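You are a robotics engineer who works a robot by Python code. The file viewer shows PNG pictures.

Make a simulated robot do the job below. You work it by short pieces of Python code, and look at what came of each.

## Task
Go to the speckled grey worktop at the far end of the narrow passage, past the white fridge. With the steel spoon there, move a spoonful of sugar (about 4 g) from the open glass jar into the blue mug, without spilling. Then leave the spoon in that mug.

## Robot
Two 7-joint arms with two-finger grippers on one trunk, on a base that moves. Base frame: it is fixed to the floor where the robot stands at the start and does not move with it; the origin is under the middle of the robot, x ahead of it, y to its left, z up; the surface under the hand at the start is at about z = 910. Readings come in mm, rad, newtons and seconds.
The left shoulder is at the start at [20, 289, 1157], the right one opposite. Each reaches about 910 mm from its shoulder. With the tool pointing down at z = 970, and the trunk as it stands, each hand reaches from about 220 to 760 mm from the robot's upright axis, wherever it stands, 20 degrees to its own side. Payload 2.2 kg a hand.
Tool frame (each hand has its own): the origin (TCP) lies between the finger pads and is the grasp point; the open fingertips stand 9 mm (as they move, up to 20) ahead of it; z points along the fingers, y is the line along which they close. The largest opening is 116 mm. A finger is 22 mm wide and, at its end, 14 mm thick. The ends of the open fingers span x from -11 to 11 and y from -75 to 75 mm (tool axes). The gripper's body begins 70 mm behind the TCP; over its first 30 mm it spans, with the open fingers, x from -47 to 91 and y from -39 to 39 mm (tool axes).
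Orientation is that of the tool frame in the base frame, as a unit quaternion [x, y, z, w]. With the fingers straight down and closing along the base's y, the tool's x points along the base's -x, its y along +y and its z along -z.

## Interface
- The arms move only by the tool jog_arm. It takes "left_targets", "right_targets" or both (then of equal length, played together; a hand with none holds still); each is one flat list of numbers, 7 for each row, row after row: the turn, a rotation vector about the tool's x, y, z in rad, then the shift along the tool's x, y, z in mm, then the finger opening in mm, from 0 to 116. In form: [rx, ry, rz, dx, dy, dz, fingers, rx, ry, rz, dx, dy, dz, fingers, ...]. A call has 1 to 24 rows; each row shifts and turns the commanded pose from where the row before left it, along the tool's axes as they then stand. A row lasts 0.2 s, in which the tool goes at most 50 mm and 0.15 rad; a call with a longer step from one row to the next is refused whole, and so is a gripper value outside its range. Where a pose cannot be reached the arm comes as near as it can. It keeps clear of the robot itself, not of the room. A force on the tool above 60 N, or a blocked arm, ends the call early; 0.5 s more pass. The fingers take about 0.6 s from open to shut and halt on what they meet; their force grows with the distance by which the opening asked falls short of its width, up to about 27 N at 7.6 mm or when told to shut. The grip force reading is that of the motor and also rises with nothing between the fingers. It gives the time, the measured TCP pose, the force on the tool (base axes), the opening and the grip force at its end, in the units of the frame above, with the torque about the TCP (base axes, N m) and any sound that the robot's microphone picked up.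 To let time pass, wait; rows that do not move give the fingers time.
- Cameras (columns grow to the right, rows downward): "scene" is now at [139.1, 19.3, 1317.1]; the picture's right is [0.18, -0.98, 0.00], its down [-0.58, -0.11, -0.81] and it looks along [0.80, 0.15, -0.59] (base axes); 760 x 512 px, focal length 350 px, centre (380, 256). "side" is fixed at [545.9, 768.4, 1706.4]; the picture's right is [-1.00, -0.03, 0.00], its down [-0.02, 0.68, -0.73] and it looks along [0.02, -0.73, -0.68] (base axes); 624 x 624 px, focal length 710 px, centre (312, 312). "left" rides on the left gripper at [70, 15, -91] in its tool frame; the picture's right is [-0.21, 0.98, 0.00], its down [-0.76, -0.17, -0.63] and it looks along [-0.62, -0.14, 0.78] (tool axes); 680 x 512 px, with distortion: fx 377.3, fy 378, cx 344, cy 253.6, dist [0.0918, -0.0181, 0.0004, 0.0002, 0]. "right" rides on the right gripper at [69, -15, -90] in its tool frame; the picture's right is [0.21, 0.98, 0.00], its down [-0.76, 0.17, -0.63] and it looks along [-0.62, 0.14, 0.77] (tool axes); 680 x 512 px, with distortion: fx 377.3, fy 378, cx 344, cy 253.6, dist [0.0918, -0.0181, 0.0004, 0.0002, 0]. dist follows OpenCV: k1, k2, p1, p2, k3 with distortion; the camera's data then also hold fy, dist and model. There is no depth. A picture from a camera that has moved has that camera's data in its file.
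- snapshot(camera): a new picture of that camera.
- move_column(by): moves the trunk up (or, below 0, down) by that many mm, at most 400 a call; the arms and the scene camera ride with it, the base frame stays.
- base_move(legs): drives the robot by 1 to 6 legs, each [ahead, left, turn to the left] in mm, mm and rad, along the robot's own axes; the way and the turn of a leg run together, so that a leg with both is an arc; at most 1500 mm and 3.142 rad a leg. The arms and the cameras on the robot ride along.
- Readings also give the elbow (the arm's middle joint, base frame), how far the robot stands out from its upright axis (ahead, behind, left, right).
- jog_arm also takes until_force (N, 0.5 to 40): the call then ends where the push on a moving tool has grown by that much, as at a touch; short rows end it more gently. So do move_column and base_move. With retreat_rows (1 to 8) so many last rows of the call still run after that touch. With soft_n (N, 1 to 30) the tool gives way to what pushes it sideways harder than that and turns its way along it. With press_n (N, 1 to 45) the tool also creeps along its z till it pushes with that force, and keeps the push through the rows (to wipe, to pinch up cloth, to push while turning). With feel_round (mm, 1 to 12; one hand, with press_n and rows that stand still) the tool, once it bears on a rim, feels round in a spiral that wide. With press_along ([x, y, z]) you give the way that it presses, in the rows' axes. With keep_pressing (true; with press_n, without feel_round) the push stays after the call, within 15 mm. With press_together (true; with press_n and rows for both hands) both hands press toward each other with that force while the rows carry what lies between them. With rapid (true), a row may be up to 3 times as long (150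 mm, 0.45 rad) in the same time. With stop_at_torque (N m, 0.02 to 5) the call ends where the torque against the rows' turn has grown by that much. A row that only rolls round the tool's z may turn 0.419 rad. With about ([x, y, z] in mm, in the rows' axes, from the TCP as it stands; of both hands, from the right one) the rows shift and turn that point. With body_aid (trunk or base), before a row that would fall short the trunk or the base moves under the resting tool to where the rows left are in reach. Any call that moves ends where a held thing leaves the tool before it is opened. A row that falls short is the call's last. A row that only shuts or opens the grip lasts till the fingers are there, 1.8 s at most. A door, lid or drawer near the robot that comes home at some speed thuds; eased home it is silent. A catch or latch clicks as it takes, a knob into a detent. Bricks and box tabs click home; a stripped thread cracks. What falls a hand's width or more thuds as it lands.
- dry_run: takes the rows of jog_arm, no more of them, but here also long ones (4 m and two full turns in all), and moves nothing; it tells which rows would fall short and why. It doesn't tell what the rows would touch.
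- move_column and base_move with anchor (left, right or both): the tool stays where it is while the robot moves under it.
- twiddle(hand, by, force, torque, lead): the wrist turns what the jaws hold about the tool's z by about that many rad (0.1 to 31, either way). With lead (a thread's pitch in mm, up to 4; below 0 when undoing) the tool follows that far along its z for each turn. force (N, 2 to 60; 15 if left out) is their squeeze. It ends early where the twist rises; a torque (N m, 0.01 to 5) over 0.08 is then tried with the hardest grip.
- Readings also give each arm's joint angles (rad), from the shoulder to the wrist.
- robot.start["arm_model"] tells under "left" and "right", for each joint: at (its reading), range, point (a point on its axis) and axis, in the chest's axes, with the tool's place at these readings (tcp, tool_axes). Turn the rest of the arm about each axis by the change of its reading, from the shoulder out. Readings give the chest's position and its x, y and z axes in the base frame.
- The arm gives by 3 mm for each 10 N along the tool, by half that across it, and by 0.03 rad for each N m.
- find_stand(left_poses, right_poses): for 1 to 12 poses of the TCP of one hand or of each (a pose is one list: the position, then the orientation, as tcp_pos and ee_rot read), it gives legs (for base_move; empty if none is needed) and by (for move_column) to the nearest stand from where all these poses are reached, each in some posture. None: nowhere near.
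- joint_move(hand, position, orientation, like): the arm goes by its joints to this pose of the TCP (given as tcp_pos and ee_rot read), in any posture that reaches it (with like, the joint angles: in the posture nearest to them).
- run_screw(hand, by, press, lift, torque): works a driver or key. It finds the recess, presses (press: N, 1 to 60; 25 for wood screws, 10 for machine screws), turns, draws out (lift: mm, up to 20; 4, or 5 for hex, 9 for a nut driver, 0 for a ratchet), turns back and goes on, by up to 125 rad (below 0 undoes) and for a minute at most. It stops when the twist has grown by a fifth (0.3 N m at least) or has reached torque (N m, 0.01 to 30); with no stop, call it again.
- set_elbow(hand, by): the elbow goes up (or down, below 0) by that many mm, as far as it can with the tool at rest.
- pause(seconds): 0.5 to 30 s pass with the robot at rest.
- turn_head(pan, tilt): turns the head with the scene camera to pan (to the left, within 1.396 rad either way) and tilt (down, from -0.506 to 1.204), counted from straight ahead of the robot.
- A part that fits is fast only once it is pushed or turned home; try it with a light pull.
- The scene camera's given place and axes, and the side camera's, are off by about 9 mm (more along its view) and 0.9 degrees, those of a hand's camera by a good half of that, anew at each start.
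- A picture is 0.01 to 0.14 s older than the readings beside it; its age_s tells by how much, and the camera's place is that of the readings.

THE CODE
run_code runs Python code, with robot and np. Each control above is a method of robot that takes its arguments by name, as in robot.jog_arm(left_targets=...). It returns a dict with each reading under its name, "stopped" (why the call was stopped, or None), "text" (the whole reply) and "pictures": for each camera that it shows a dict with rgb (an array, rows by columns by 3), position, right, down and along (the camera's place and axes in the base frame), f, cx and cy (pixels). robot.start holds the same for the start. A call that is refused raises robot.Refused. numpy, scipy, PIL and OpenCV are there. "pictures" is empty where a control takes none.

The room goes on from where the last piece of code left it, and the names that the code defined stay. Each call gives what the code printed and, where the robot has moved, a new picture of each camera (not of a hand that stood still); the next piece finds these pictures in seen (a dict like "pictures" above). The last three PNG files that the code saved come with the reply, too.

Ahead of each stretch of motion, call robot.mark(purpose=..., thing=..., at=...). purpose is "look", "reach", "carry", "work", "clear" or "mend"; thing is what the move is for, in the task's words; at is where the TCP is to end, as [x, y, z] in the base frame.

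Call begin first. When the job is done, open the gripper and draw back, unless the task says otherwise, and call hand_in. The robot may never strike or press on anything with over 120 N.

Request:
begin()

```text
The code runs in /workdir/runs/start0.
time: 0.0
left_tcp_pos: [458.2, 265.9, 1289.7]
left_ee_rot: [0.0, 1.0, -0.001, 0.0]
left_contact_force: [-0.7, -0.9, -0.2]
left_moment: [-0.02, -0.01, 0.02]
left_width: 114.2
left_finger_force: 0.0
left_joint angles: [2.897, 0.258, 0.382, 1.501, -0.328, -1.501, 0.351]
left_elbow: [132.4, 368.7, 1493.0]
right_tcp_pos: [465.8, -85.8, 1249.1]
right_ee_rot: [0.0, 1.0, -0.001, 0.0]
right_contact_force: [-0.2, -0.2, 0.2]
right_moment: [-0.02, 0.0, -0.02]
right_width: 114.8
right_finger_force: 0.0
right_joint angles: [2.794, -0.058, 0.515, 1.421, -0.124, -1.388, 0.527]
right_elbow: [168.6, -253.3, 1490.5]
trunk travel left (down, up): [-300.0, 190.0]
robot x, y, heading: [0.1, 1.8, -0.001]
stands out: [519.0, 274.0, 445.0, 350.0]
chest position: [3.7, 1.2, 1155.5]
chest axes: [[1.0, 0.0, -0.0033], [0.0, 1.0, -0.0012], [0.0033, 0.0012, 1.0]]
head pan, tilt: [0.182, 0.623]
at 0 s; pictures: scene, right, left, side
```

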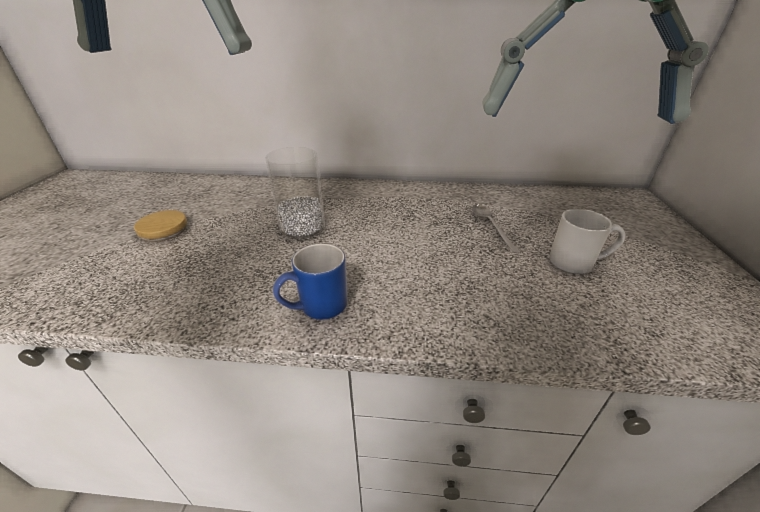

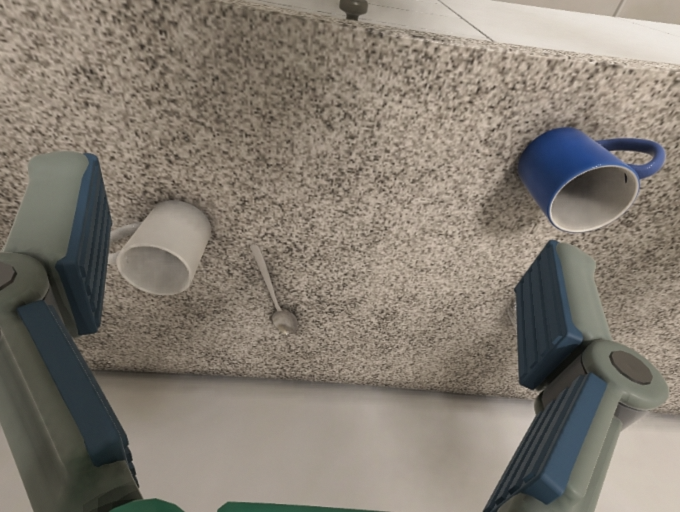

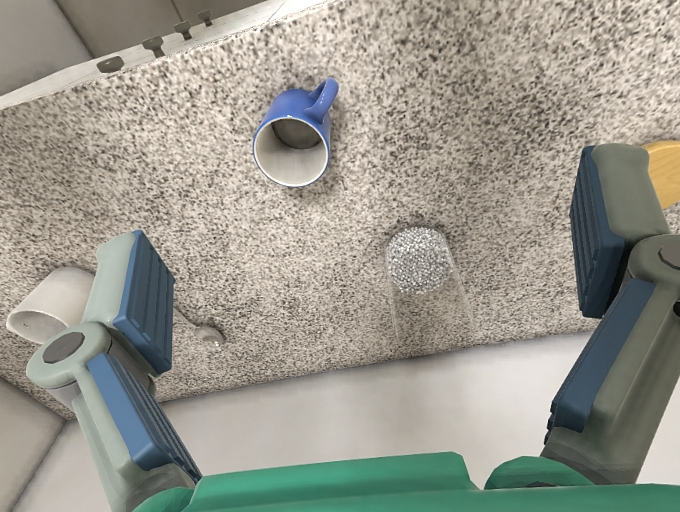

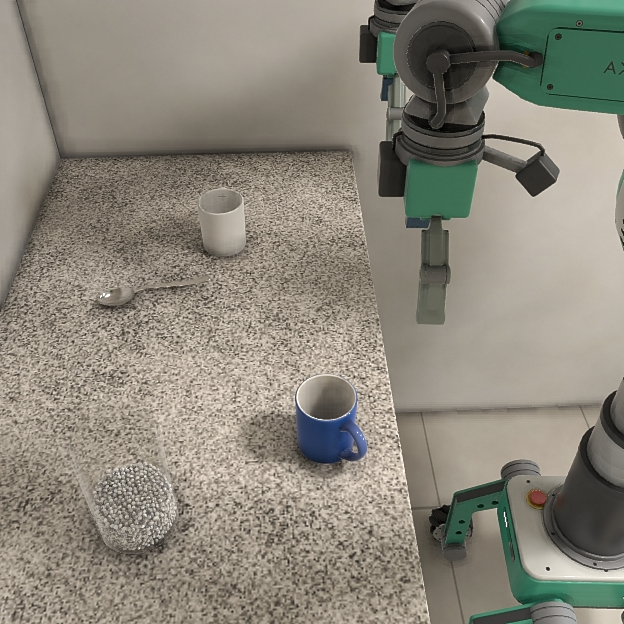

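```python
import numpy as np, cv2
from PIL import Image
S=robot.start
print(S.keys())
P=S['pictures']
for k,v in P.items():
    print(k,{a:(b if a!='rgb' else b.shape) for a,b in v.items()})
print(S['arm_model'])
def crop(p,box,s,name):
    im=Image.fromarray(p['rgb']).crop(box)
    im=im.resize((im.width*s,im.height*s),Image.BICUBIC); im.save(name)
crop(P['side'],(60,400,220,580),6,'a.png')
crop(P['side'],(80,250,240,330),7,'b.png')
crop(P['scene'],(240,130,380,330),5,'c.png')
```

```text
dict_keys(['stopped', 'text', 'time', 'left_tcp_pos', 'left_ee_rot', 'left_contact_force', 'left_moment', 'left_width', 'left_finger_force', 'left_joint angles', 'left_elbow', 'right_tcp_pos', 'right_ee_rot', 'right_contact_force', 'right_moment', 'right_width', 'right_finger_force', 'right_joint angles', 'right_elbow', 'trunk travel left (down, up)', 'robot x, y, heading', 'stands out', 'chest position', 'chest axes', 'head pan, tilt', 'pictures', 'arm_model'])
scene {'position': array([ 139.1,   19.3, 1317.1]), 'right': array([ 1.810e-01, -9.835e-01,  6.000e-04]), 'down': array([-0.5768, -0.1066, -0.8099]), 'along': array([ 0.7966,  0.1462, -0.5865]), 'f': 349.6, 'cx': 380.0, 'cy': 256.0, 'age_s': 0.091, 'rgb': (512, 760, 3)}
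right {'position': array([ 397.1, -100.1, 1338.3]), 'right': array([-2.139e-01,  9.768e-01, -8.000e-04]), 'down': array([0.7574, 0.1664, 0.6314]), 'along': array([ 0.6169,  0.1345, -0.7755]), 'f': 377.3, 'cx': 344.0, 'cy': 253.6, 'fy': 378.0, 'dist': array([ 0.0918, -0.0181,  0.0004,  0.0002,  0.    ]), 'model': 'radial', 'age_s': 0.112, 'rgb': (512, 680, 3)}
left {'position': array([ 389.9,  282.1, 1380.4]), 'right': array([ 0.214 ,  0.9768, -0.0024]), 'down': array([ 0.7568, -0.1642,  0.6327]), 'along': array([ 0.6176, -0.1373, -0.7743]), 'f': 377.3, 'cx': 344.0, 'cy': 253.6, 'fy': 378.0, 'dist': array([ 0.0918, -0.0181,  0.0004,  0.0002,  0.    ]), 'model': 'radial', 'age_s': 0.099, 'rgb': (512, 680, 3)}
side {'position': array([ 545.9,  768.4, 1706.4]), 'right': array([-0.9995, -0.0315,  0.    ]), 'down': array([-0.0215,  0.684 , -0.7291]), 'along': array([ 0.0229, -0.7288, -0.6844]), 'f': 709.6, 'cx': 312.0, 'cy': 312.0, 'age_s': 0.107, 'rgb': (624, 624, 3)}
{'left': {'at': [2.89725, 0.25831, 0.38275, 1.50186, -0.32777, -1.50151, 0.35081], 'range': [[-1.15192, 2.96706], [-0.40143, 2.56563], [-2.56563, 2.56563], [0.03491, 2.51327], [-2.86234, 2.86234], [-2.00713, 2.00713], [-3.00197, 3.00197]], 'point': [[16.1, 214.3, 1.3], [16.1, 287.2, 1.4], [41.3, 315.0, 104.0], [129.0, 368.5, 339.3], [235.0, 340.4, 361.9], [449.2, 262.1, 347.3], [449.5, 262.2, 292.3]], 'axis': [[0.0, -1.0, -0.0012], [-0.9711, -0.0003, 0.2387], [-0.2308, -0.2543, -0.9392], [0.3061, 0.8973, -0.3182], [-0.9373, 0.3425, 0.0641], [-0.3434, -0.9392, -0.0032], [-0.006, -0.0013, 1.0]], 'slides': [False, False, False, False, False, False, False], 'tcp': [450.4, 262.4, 139.7], 'tool_axes': [[-1.0, -0.0002, -0.006], [-0.0002, 1.0, 0.0013], [0.006, 0.0013, -1.0]]}, 'right': {'at': [2.79462, -0.05812, 0.51417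, 1.4207, -0.12322, -1.38823, 0.52674], 'range': [[-1.15192, 2.96706], [-0.40143, 2.56563], [-2.56563, 2.56563], [0.03491, 2.51327], [-2.86234, 2.86234], [-2.00713, 2.00713], [-3.00197, 3.00197]], 'point': [[16.1, -217.0, 0.8], [16.1, -290.0, 0.7], [52.9, -283.7, 103.4], [163.9, -253.9, 332.9], [262.1, -201.2, 344.6], [456.6, -88.3, 304.5], [456.9, -88.2, 249.5]], 'axis': [[0.0, -1.0, -0.0012], [0.9415, 0.0004, -0.337], [0.3364, 0.057, 0.94], [-0.4801, 0.8691, 0.1192], [0.8513, 0.4944, -0.1756], [0.5025, -0.8646, 0.0019], [0.0062, 0.0014, -1.0]], 'slides': [False, False, False, False, False, False, False], 'tcp': [457.9, -88.0, 96.9], 'tool_axes': [[-1.0, 0.0002, -0.0062], [0.0002, 1.0, 0.0014], [0.0062, 0.0014, -1.0]]}}
at 0 s; pictures: a.png, b.png, c.png
```

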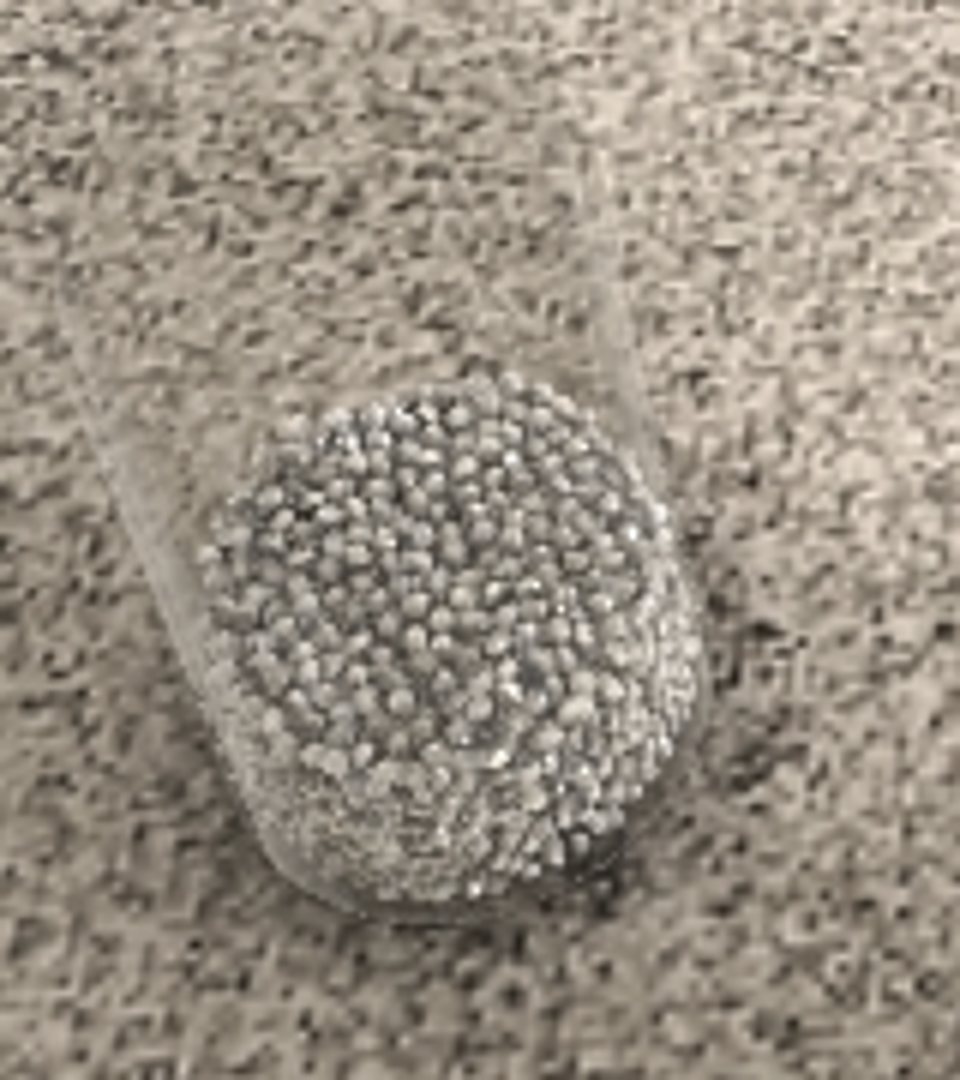

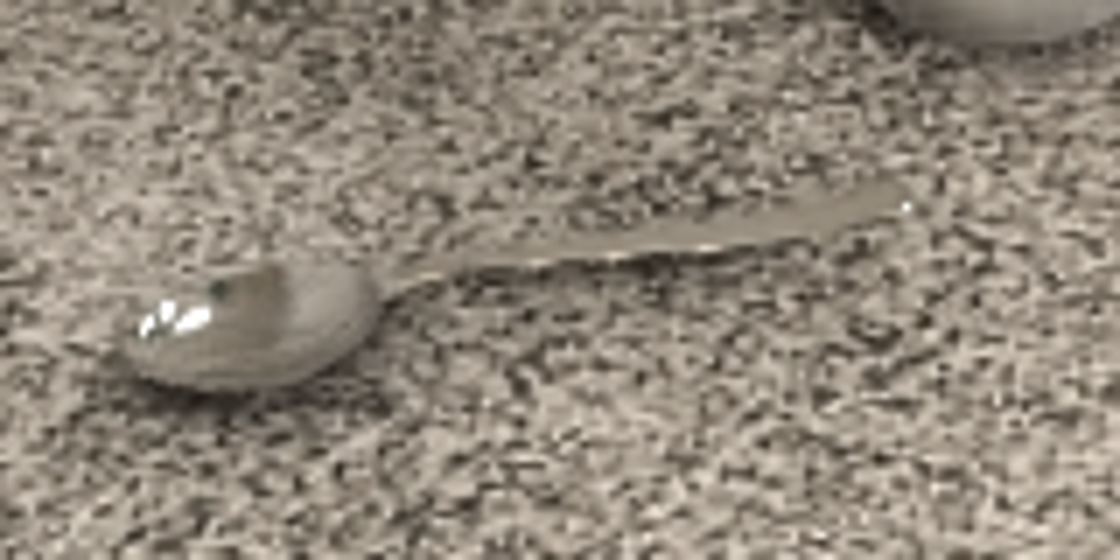

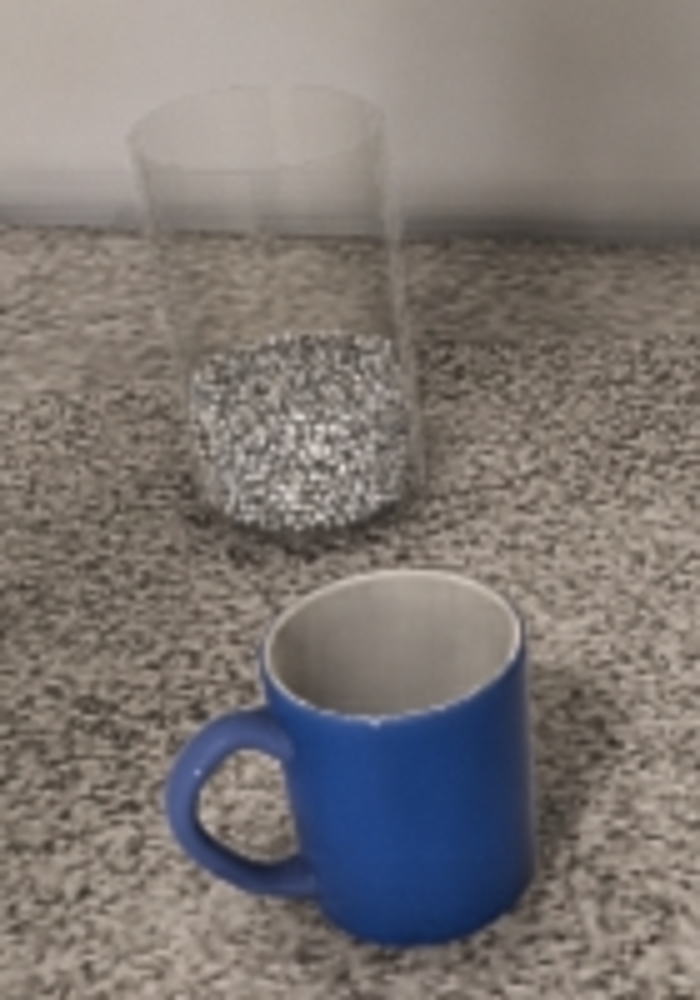

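```python
from scipy.spatial.transform import Rotation as Rot
from scipy.optimize import least_squares
np.set_printoptions(precision=2,suppress=True,linewidth=160)
def ray(p,u,v):
    if 'dist' in p:
        K=np.array([[p['f'],0,p['cx']],[0,p['fy'],p['cy']],[0,0,1]])
        x,y=cv2.undistortPoints(np.array([[[u,v]]],float),K,np.array(p['dist']))[0,0]
    else:
        x,y=(u-p['cx'])/p['f'],(v-p['cy'])/p['f']
    d=p['right']*x+p['down']*y+p['along']
    return np.array(p['position']),d/np.linalg.norm(d)
def proj(p,X):
    X=np.atleast_2d(X)-p['position']
    x=X@p['right']/(X@p['along']); y=X@p['down']/(X@p['along'])
    if 'dist' in p:
        k1,k2,p1,p2,k3=p['dist']; r2=x*x+y*y; f=1+k1*r2+k2*r2*r2+k3*r2**3
        x,y=x*f+2*p1*x*y+p2*(r2+2*x*x), y*f+p1*(r2+2*y*y)+2*p2*x*y
        return np.c_[x*p['f']+p['cx'],y*p['fy']+p['cy']]
    return np.c_[x*p['f']+p['cx'],y*p['f']+p['cy']]
def onz(p,u,v,z):
    o,d=ray(p,u,v); return o+d*(z-o[2])/d[2]
def tri(*obs):
    A=np.zeros((3,3));b=np.zeros(3);L=[]
    for p,u,v in obs:
        o,d=ray(p,u,v);M=np.eye(3)-np.outer(d,d);A+=M;b+=M@o;L.append((M,o))
    X=np.linalg.solve(A,b)
    return X,[round(float(np.linalg.norm(M@(X-o))),1) for M,o in L]
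def crop(p,box,s,name,pts=None,enh=False):
    a=p['rgb'][box[1]:box[3],box[0]:box[2]]
    if enh:
        a=a.astype(float);lo,hi=np.percentile(a,[1,99]);a=np.clip((a-lo)/(hi-lo)*255,0,255).astype(np.uint8)
    a=cv2.resize(a,None,fx=s,fy=s,interpolation=cv2.INTER_CUBIC)
    a=np.ascontiguousarray(a)
    step=10 if s>=4 else 20
    for x in range((box[0]//step+1)*step,box[2],step):
        X=int((x-box[0]+.5)*s); cv2.line(a,(X,0),(X,6),(255,255,0),1)
        if x%(2*step)==0: cv2.putText(a,str(x),(X-12,18),0,.4,(255,255,0),1)
    for y in range((box[1]//step+1)*step,box[3],step):
        Y=int((y-box[1]+.5)*s); cv2.line(a,(0,Y),(6,Y),(255,255,0),1)
        if y%(2*step)==0: cv2.putText(a,str(y),(8,Y+4),0,.4,(255,255,0),1)
    if pts is not None:
        for q in pts:
            cv2.circle(a,(int((q[0]-box[0]+.5)*s),int((q[1]-box[1]+.5)*s)),1,(255,0,0),-1)
    Image.fromarray(a).save(name)
crop(P['right'],(220,225,330,350),8,'a.png')
crop(P['left'],(360,210,500,390),6,'b.png')
crop(P['scene'],(455,190,535,265),10,'c.png')
```

```text
at 0 s; pictures: a.png, b.png, c.png
```

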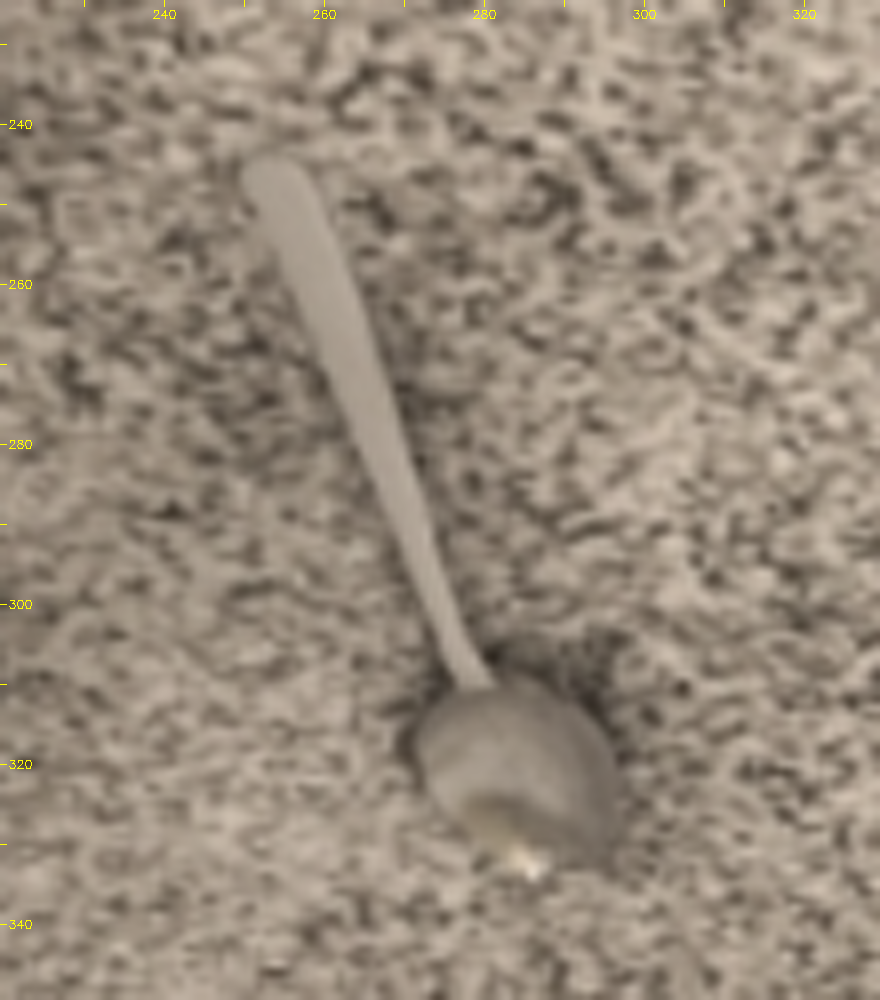

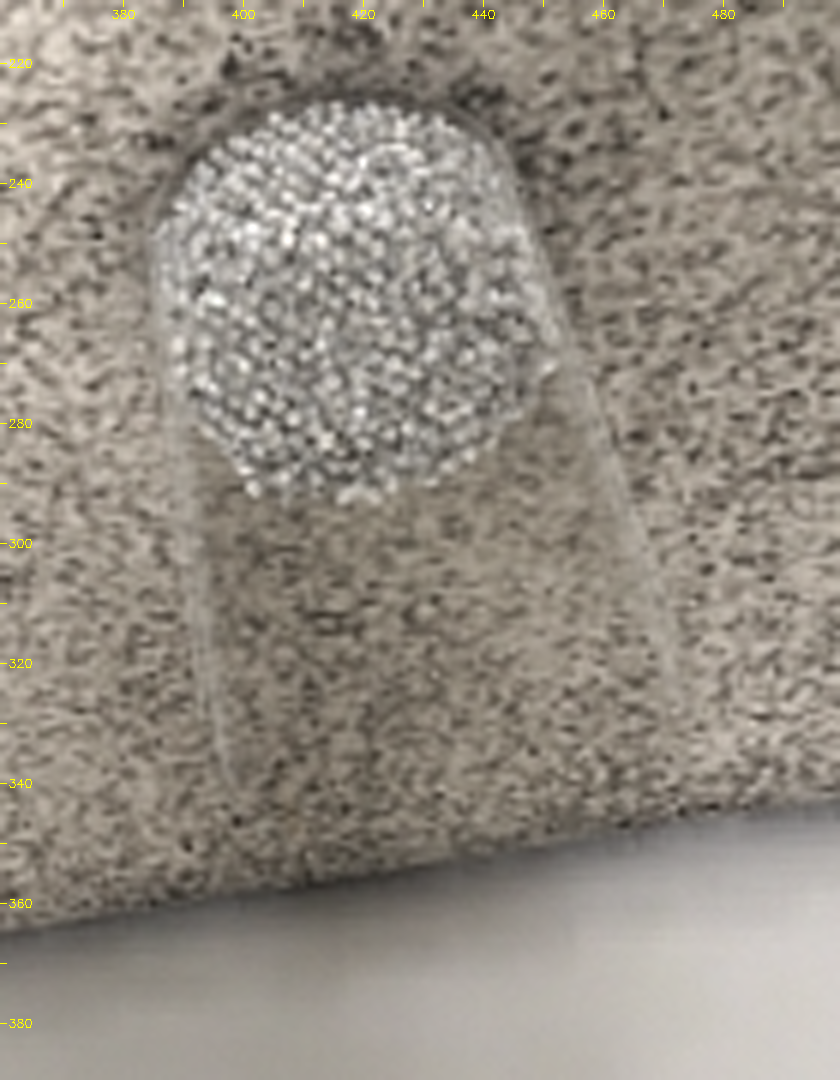

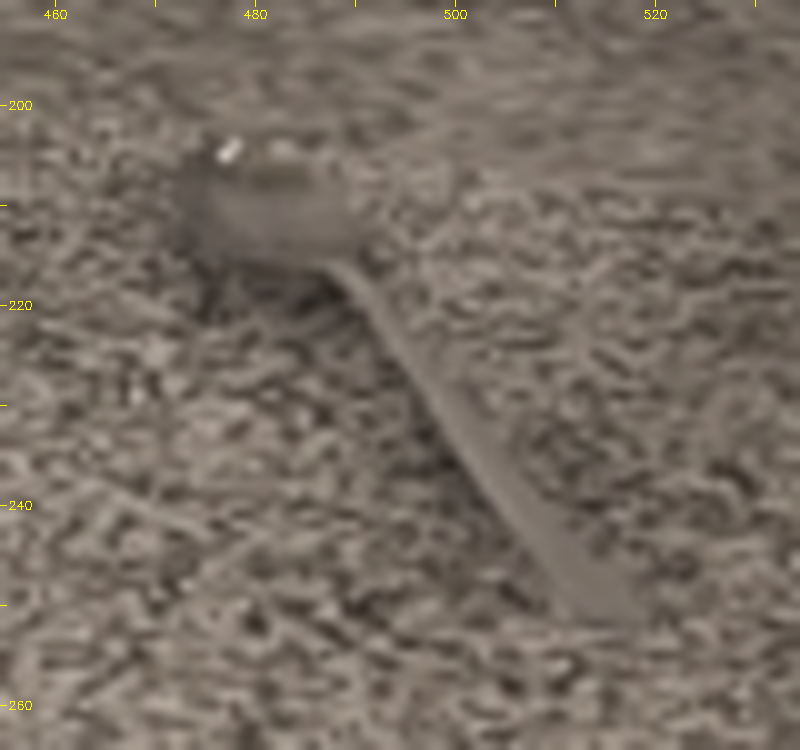

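```python
sc,rc,lc,sd=P['scene'],P['right'],P['left'],P['side']
print('handle end',tri((sc,515,251),(rc,253.5,244.5),(sd,208.5,277.5)))
print('neck',tri((sc,487.5,215.5),(rc,279,310),(sd,134,291.5)))
print('tip',tri((sc,477,203),(rc,290,334),(sd,97,299)))
for nm,p,u,v in [('sc',sc,515,251),('rc',rc,253.5,244.5),('sd',sd,208.5,277.5)]: print(nm,onz(p,u,v,912))
def ortho(p,z,x0=400,x1=1000,y0=-450,y1=550,res=1.0):
    xs=np.arange(x1,x0,-res);ys=np.arange(y1,y0,-res)
    X,Y=np.meshgrid(xs,ys,indexing='ij')
    uv=proj(p,np.c_[X.ravel(),Y.ravel(),np.full(X.size,z)]).astype(np.float32)
    return cv2.remap(p['rgb'],uv[:,0].reshape(X.shape),uv[:,1].reshape(X.shape),cv2.INTER_CUBIC)
O={k:ortho(P[k],910) for k in P}
Image.fromarray(np.vstack([O['scene'],O['side']])).save('a.png')
Image.fromarray(np.vstack([O['left'],O['right']])).save('b.png')
```

```text
handle end (array([ 750.22, -150.2 ,  915.12]), [7.2, 6.5, 3.8])
neck (array([ 867.01, -100.61,  925.26]), [6.0, 5.9, 2.4])
tip (array([921.88, -77.57, 926.94]), [4.5, 5.3, 3.3])
sc [ 755.71 -144.28  912.  ]
rc [ 747.54 -155.44  912.  ]
sd [ 753.67 -158.83  912.  ]
at 0 s; pictures: a.png, b.png
```

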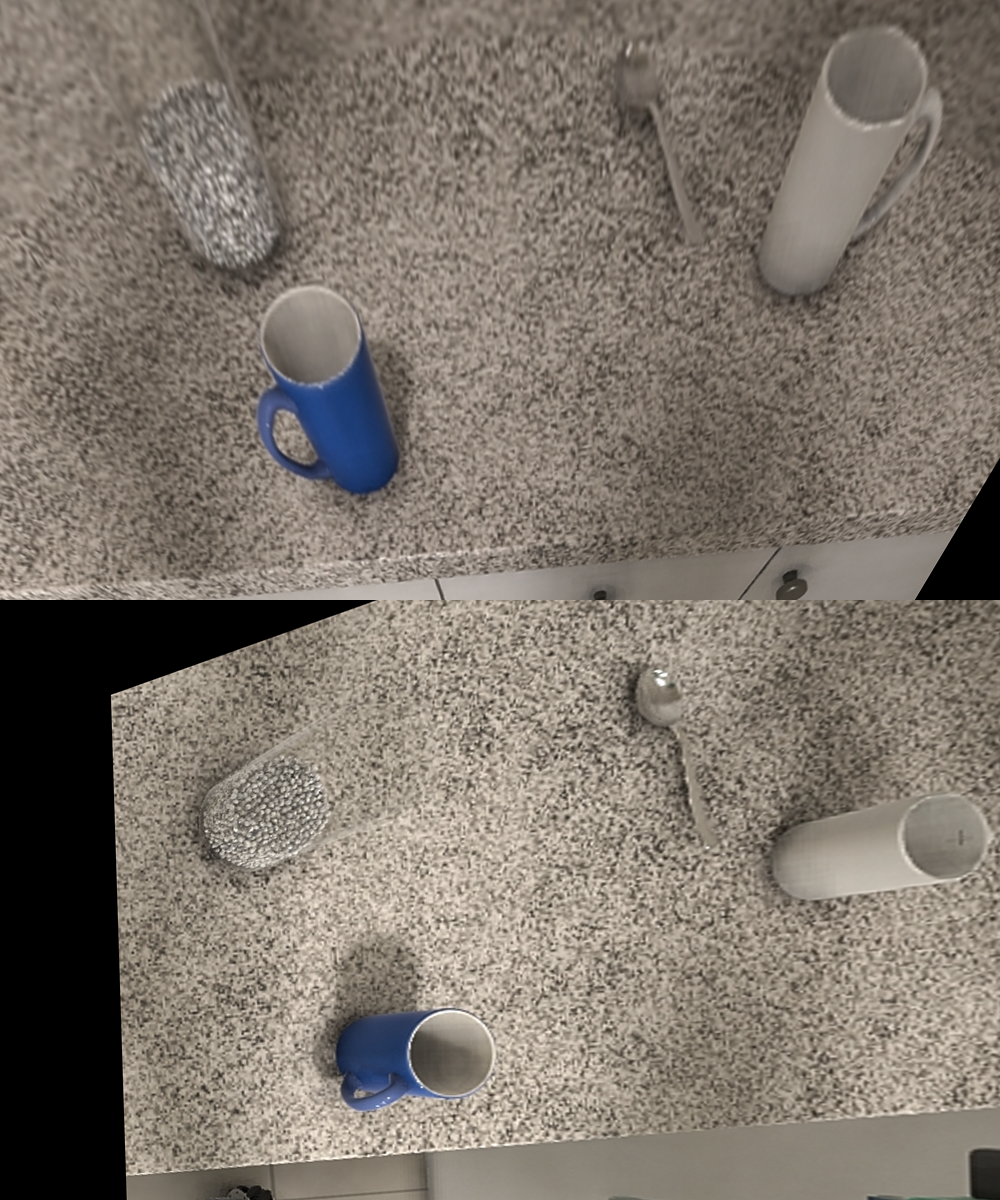

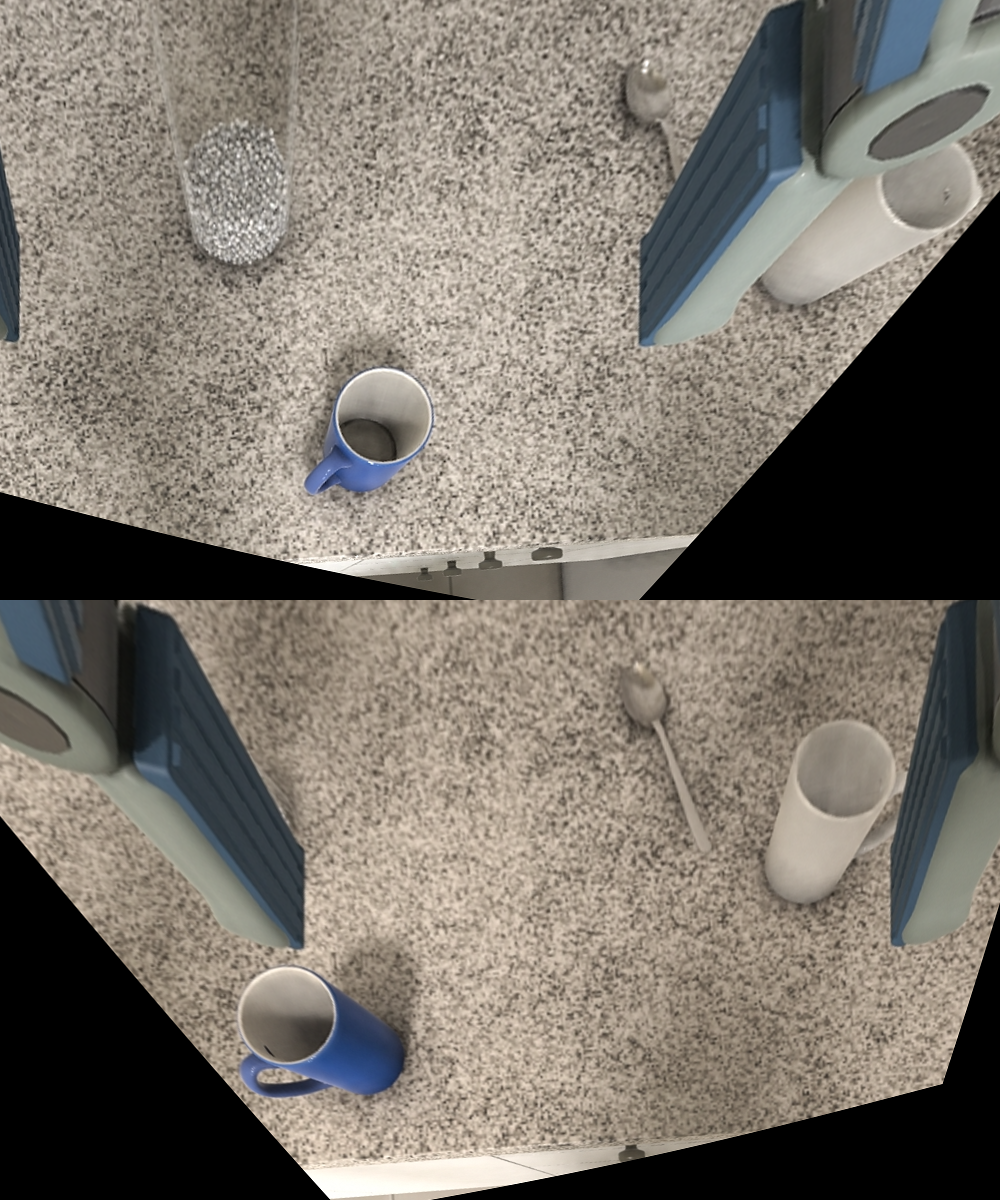

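```python
def hp(a):
    g=cv2.cvtColor(a,cv2.COLOR_RGB2GRAY).astype(np.float32)
    return cv2.GaussianBlur(g,(0,0),1.2)-cv2.GaussianBlur(g,(0,0),6)
def match(pa,pb,z=910,x0=400,x1=1000,y0=-450,y1=550,res=1.0,w=24,sr=25,step=30,thr=0.5):
    A=hp(ortho(pa,z,x0,x1,y0,y1,res));B=hp(ortho(pb,z,x0,x1,y0,y1,res));out=[]
    for i in range(w+sr,A.shape[0]-w-sr,step):
        for j in range(w+sr,A.shape[1]-w-sr,step):
            t=A[i-w:i+w+1,j-w:j+w+1]
            if t.std()<3: continue
            s=B[i-w-sr:i+w+sr+1,j-w-sr:j+w+sr+1]
            r=cv2.matchTemplate(s,t,cv2.TM_CCOEFF_NORMED)
            _,m,_,(a,b)=cv2.minMaxLoc(r)
            if m<thr or a in(0,2*sr) or b in(0,2*sr): continue
            r2=r.copy();r2[max(0,b-4):b+5,max(0,a-4):a+5]=0
            if r2.max()>0.65*m: continue
            da=.5*(r[b,a-1]-r[b,a+1])/(r[b,a-1]-2*m+r[b,a+1]);db=.5*(r[b-1,a]-r[b+1,a])/(r[b-1,a]-2*m+r[b+1,a])
            Xa=[x1-i*res,y1-j*res,z];Xb=[x1-(i+b+db-sr)*res,y1-(j+a+da-sr)*res,z]
            out.append(np.r_[proj(pa,Xa)[0],proj(pb,Xb)[0]])
    return np.array(out)
names=['scene','side','left','right']
M={}
for i in range(4):
    for j in range(i+1,4):
        m=match(P[names[i]],P[names[j]]);M[(names[i],names[j])]=m;print(names[i],names[j],len(m))
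def corr(p,c):
    # c: shift (camera axes) and rotvec (camera axes)
    R=np.c_[p['right'],p['down'],p['along']]
    U,_,Vt=np.linalg.svd(R);R=U@Vt
    q=dict(p);q['position']=np.array(p['position'])+R@c[:3]
    R2=R@Rot.from_rotvec(c[3:]).as_matrix()
    q['right'],q['down'],q['along']=R2.T
    return q
def rays(p,uv):
    if 'dist' in p:
        K=np.array([[p['f'],0,p['cx']],[0,p['fy'],p['cy']],[0,0,1]])
        xy=cv2.undistortPoints(np.ascontiguousarray(uv,float).reshape(-1,1,2),K,np.array(p['dist']))[:,0]
    else: xy=(uv-[p['cx'],p['cy']])/p['f']
    return xy[:,:1]*p['right']+xy[:,1:]*p['down']+p['along']
def onzs(p,uv,z):
    d=rays(p,uv);return p['position']+d*((z-p['position'][2])/d[:,2:])
sig={'scene':(6,.010),'side':(6,.010),'left':(3,.005),'right':(3,.005)}
def res(x):
    C={n:corr(P[n],x[6*i:6*i+6]) for i,n in enumerate(names)};z=x[24];r=[]
    for (a,b),m in M.items():
        if len(m): r.append(((onzs(C[a],m[:,:2],z)-onzs(C[b],m[:,2:],z))[:,:2]).ravel()/0.7)
    for i,n in enumerate(names): r+= [x[6*i:6*i+3]/sig[n][0],x[6*i+3:6*i+6]/sig[n][1]]
    r.append([(z-910)/5])
    return np.concatenate(r)
x0=np.zeros(25);x0[24]=910
sol=least_squares(res,x0,loss='soft_l1',x_scale=np.r_[np.tile([1,1,1,.002,.002,.002],4),1])
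for i,n in enumerate(names): print(n,sol.x[6*i:6*i+3],np.degrees(sol.x[6*i+3:6*i+6]))
print(sol.x[24],np.median(np.abs(sol.fun))*.7)
CC={n:sol.x[6*i:6*i+6] for i,n in enumerate(names)};ZT=sol.x[24]
C={n:corr(P[n],CC[n]) for n in names}
sc,rc,lc,sd=C['scene'],C['right'],C['left'],C['side']
print('handle end',tri((sc,515,251),(rc,253.5,244.5),(sd,208.5,277.5)))
print('neck',tri((sc,487.5,215.5),(rc,279,310),(sd,134,291.5)))
print('tip',tri((sc,477,203),(rc,290,334),(sd,97,299)))
```

```text
scene side 350
scene left 325
scene right 311
side left 286
side right 313
left right 256
scene [ -23.03 -149.68  166.87] [-0.13  0.4   0.56]
side [ 203.46 -193.19  727.74] [ 0.03 -0.    0.22]
left [-195.73  -15.27   37.92] [ 0.09  0.04 -0.35]
right [183.49   3.5   -0.71] [-0.16  0.06  0.11]
1331.102455158126 0.007872215217915368
handle end (array([ 368.11,   78.42, 1331.19]), [0.0, 0.0, 0.0])
neck (array([ 370.77,   79.54, 1331.43]), [0.0, 0.0, 0.0])
tip (array([ 372.03,   80.06, 1331.48]), [0.1, 0.0, 0.0])
at 0 s; pictures: none, as the robot has not moved
```

```python
def rob(e): return e/np.sqrt(np.sqrt(1+e*e/2))
def res(x):
    C={n:corr(P[n],x[6*i:6*i+6]) for i,n in enumerate(names)};z=x[24];r=[]
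    for (a,b),m in M.items():
        if len(m): r.append(rob((proj(C[b],onzs(C[a],m[:,:2],z))-m[:,2:]).ravel()/0.4)*0.5)
    for i,n in enumerate(names): r+= [x[6*i:6*i+3]/sig[n][0],x[6*i+3:6*i+6]/sig[n][1]]
    r.append([(z-910)/5])
    return np.concatenate(r)
sol=least_squares(res,x0,x_scale=np.r_[np.tile([1,1,1,.002,.002,.002],4),1])
for i,n in enumerate(names): print(n,sol.x[6*i:6*i+3],np.degrees(sol.x[6*i+3:6*i+6]))
print(sol.x[24],np.median(np.abs(sol.fun))*.8)
CC={n:sol.x[6*i:6*i+6] for i,n in enumerate(names)};ZT=sol.x[24]
C={n:corr(P[n],CC[n]) for n in names}
sc,rc,lc,sd=C['scene'],C['right'],C['left'],C['side']
print('handle end',tri((sc,515,251),(rc,253.5,244.5),(sd,208.5,277.5)))
print('neck',tri((sc,487.5,215.5),(rc,279,310),(sd,134,291.5)))
print('tip',tri((sc,477,203),(rc,290,334),(sd,97,299)))
crop(sc,(250,135,345,250),9,'a.png',enh=True)
crop(sd,(50,380,200,570),6,'b.png',enh=True)
crop(sd,(280,360,380,475),8,'c.png')
```

```text
scene [-2.42 -1.78  1.26] [-0.1   0.49  0.66]
side [ 1.38  4.47 -2.93] [-0.07  0.06  0.31]
left [-2.67  2.84 -0.61] [ 0.32  0.07 -0.36]
right [ 1.25 -1.94  0.86] [-0.47  0.25  0.26]
909.3372363965794 0.0475944039471589
handle end (array([ 749.57, -149.44,  912.94]), [2.2, 2.0, 0.5])
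neck (array([ 866.66, -100.59,  923.66]), [1.2, 0.7, 1.0])
tip (array([921.7 , -77.88, 925.59]), [2.2, 1.9, 0.6])
at 0 s; pictures: a.png, b.png, c.png
```

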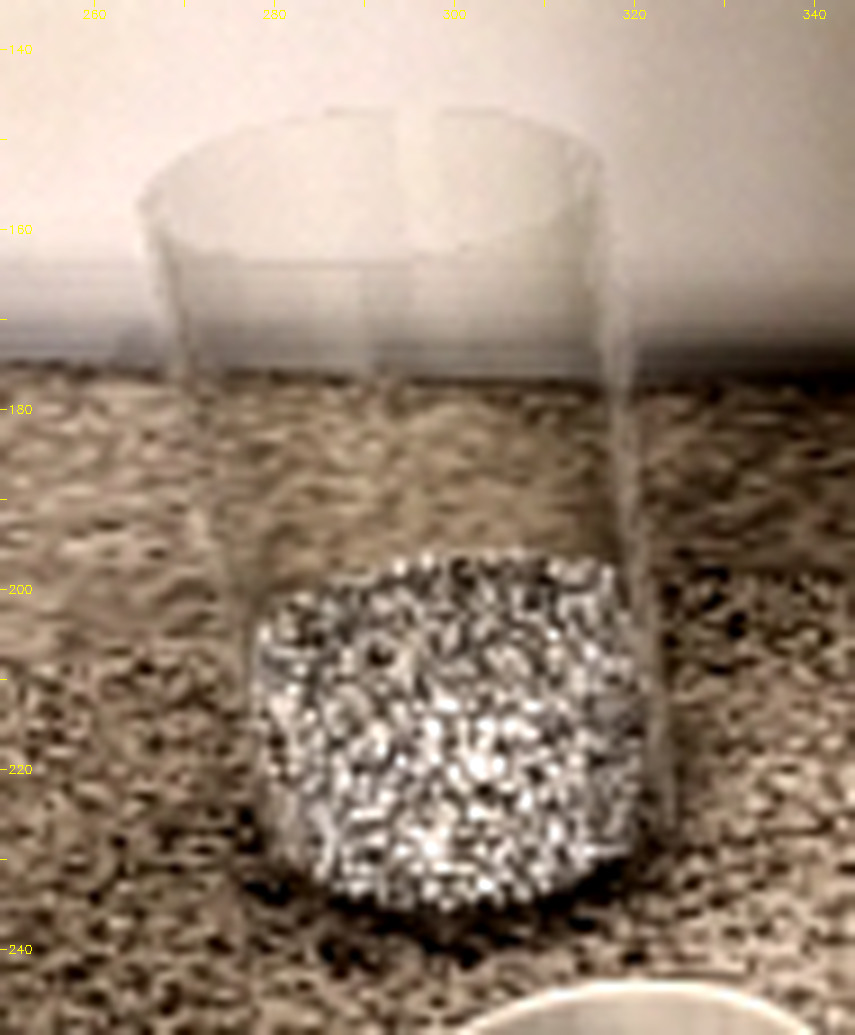

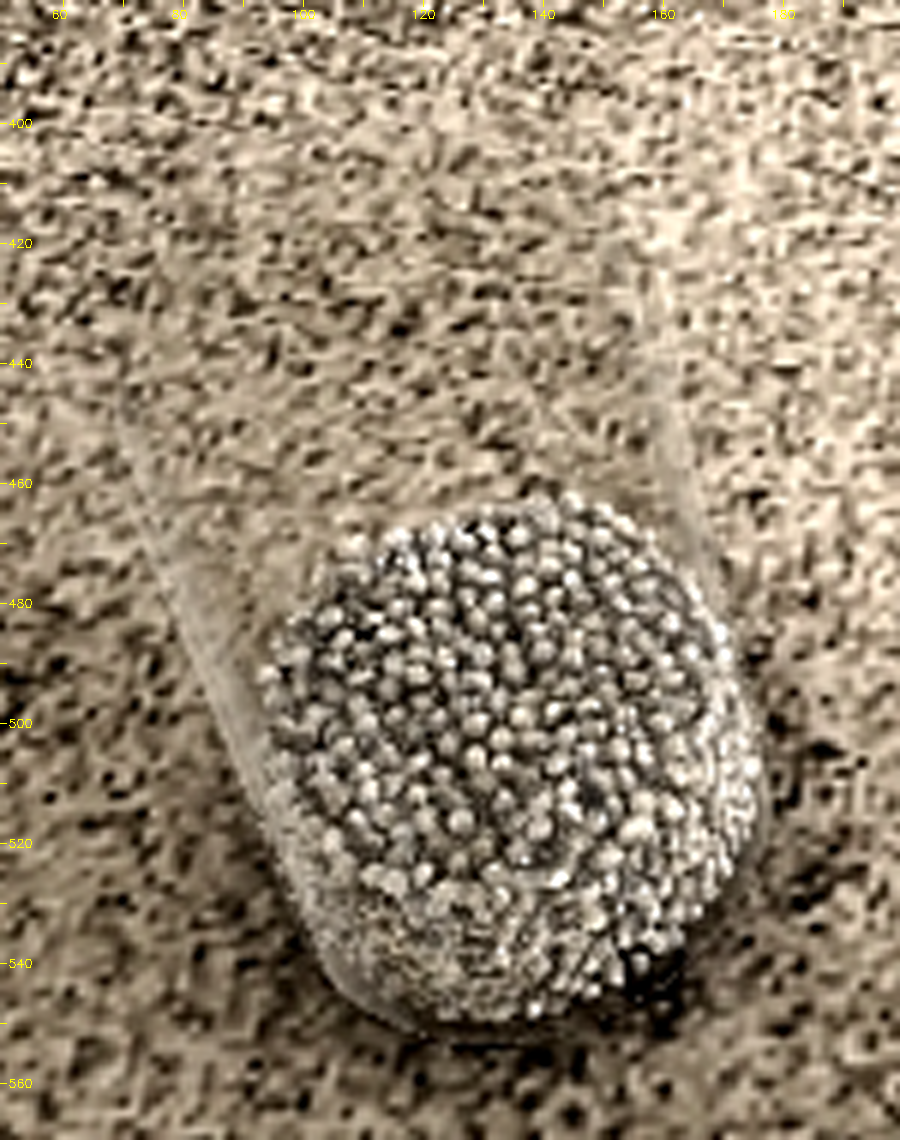

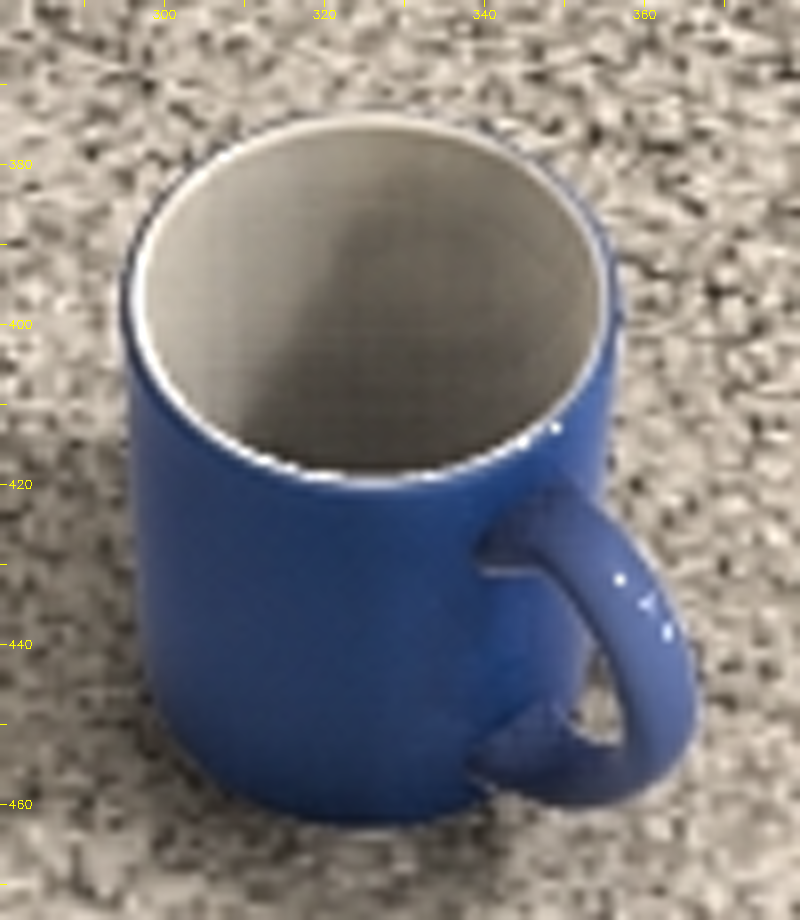

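```python
def circ(c,r,z,n=360):
    t=np.linspace(0,2*np.pi,n,endpoint=False);return np.c_[c[0]+r*np.cos(t),c[1]+r*np.sin(t),np.full(n,z)]
def sil(p,u,v,c):
    o,d=ray(p,u,v);d2=d[:2]/np.linalg.norm(d[:2]);w=np.array(c)-o[:2];return abs(w[0]*d2[1]-w[1]*d2[0])
def rimres(p,u,v,c,r,z):
    q=proj(p,circ(c,r,z,1440));return np.min(np.linalg.norm(q-[u,v],axis=1))
jsil=[(sc,265.3,159),(sc,316.8,153),(sc,324.7,224),(sc,321.5,194),(sc,275,210),(sd,68.5,450),(sd,90.5,510),(sd,104,540),(sd,167,462),(sd,177,505),(lc,384.5,250),(lc,392.5,325),(lc,454.5,262),(lc,467.5,303),(lc,445,235)]
jrim=[(sc,264.8,157.5),(sc,272,151),(sc,287,146.7),(sc,302,146.5),(sc,312,149),(sc,316.8,153),(sc,285,164),(sc,275,163.2),(sc,300,162.8)]
def f(x):
    return [sil(p,u,v,x[:2])-x[2] for p,u,v in jsil]+[2*rimres(p,u,v,x[:2],x[2],x[3]) for p,u,v in jrim]
s=least_squares(f,[780,305,47,1070],diff_step=1e-4);print('jar',s.x,s.fun);JAR=s.x
mrim=[(sd,296.5,397),(sd,355.7,397),(sd,326,374.7),(sd,326,420),(sd,305,381),(sd,347,381.5),(sd,305,412.5),(sd,347,413),
 (sc,293.3,261),(sc,344,256.5),(sc,321,244.3),(sc,314.5,273.7),(lc,254.5,150),(lc,328.5,155),(lc,292,186),(lc,289,117.5)]
s=least_squares(lambda x:[rimres(p,u,v,x[:2],x[2],x[3]) for p,u,v in mrim],[545,180,38,1005],diff_step=1e-4);print('mug',s.x,s.fun);MUG=s.x
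for nm,p,box,sc_ in [('a.png',sc,(250,135,345,250),8),('b.png',sd,(40,360,200,570),5),('c.png',lc,(360,210,500,390),6)]:
    pts=np.vstack([proj(p,circ(JAR,JAR[2],JAR[3],90)),proj(p,circ(JAR,JAR[2],ZT,90)),proj(p,circ(JAR,JAR[2]-4,ZT+52,90))])
    crop(p,box,sc_,nm,pts)
```

```text
jar [ 775.8   308.71   49.35 1074.93] [ 0.09  1.09  0.97  1.32  1.33 -1.87  0.19 -1.27 -0.66 -1.32 -2.15 -0.19  0.94 -0.6   0.7   0.51  0.61  0.44  0.25  0.23  1.11  0.31  0.17  0.31]
mug [ 545.18  186.95   37.82 1004.9 ] [0.58 0.56 0.34 0.11 0.35 0.12 0.81 0.13 0.69 0.83 0.53 0.24 0.07 1.63 0.38 0.71]
at 0 s; pictures: a.png, b.png, c.png
```

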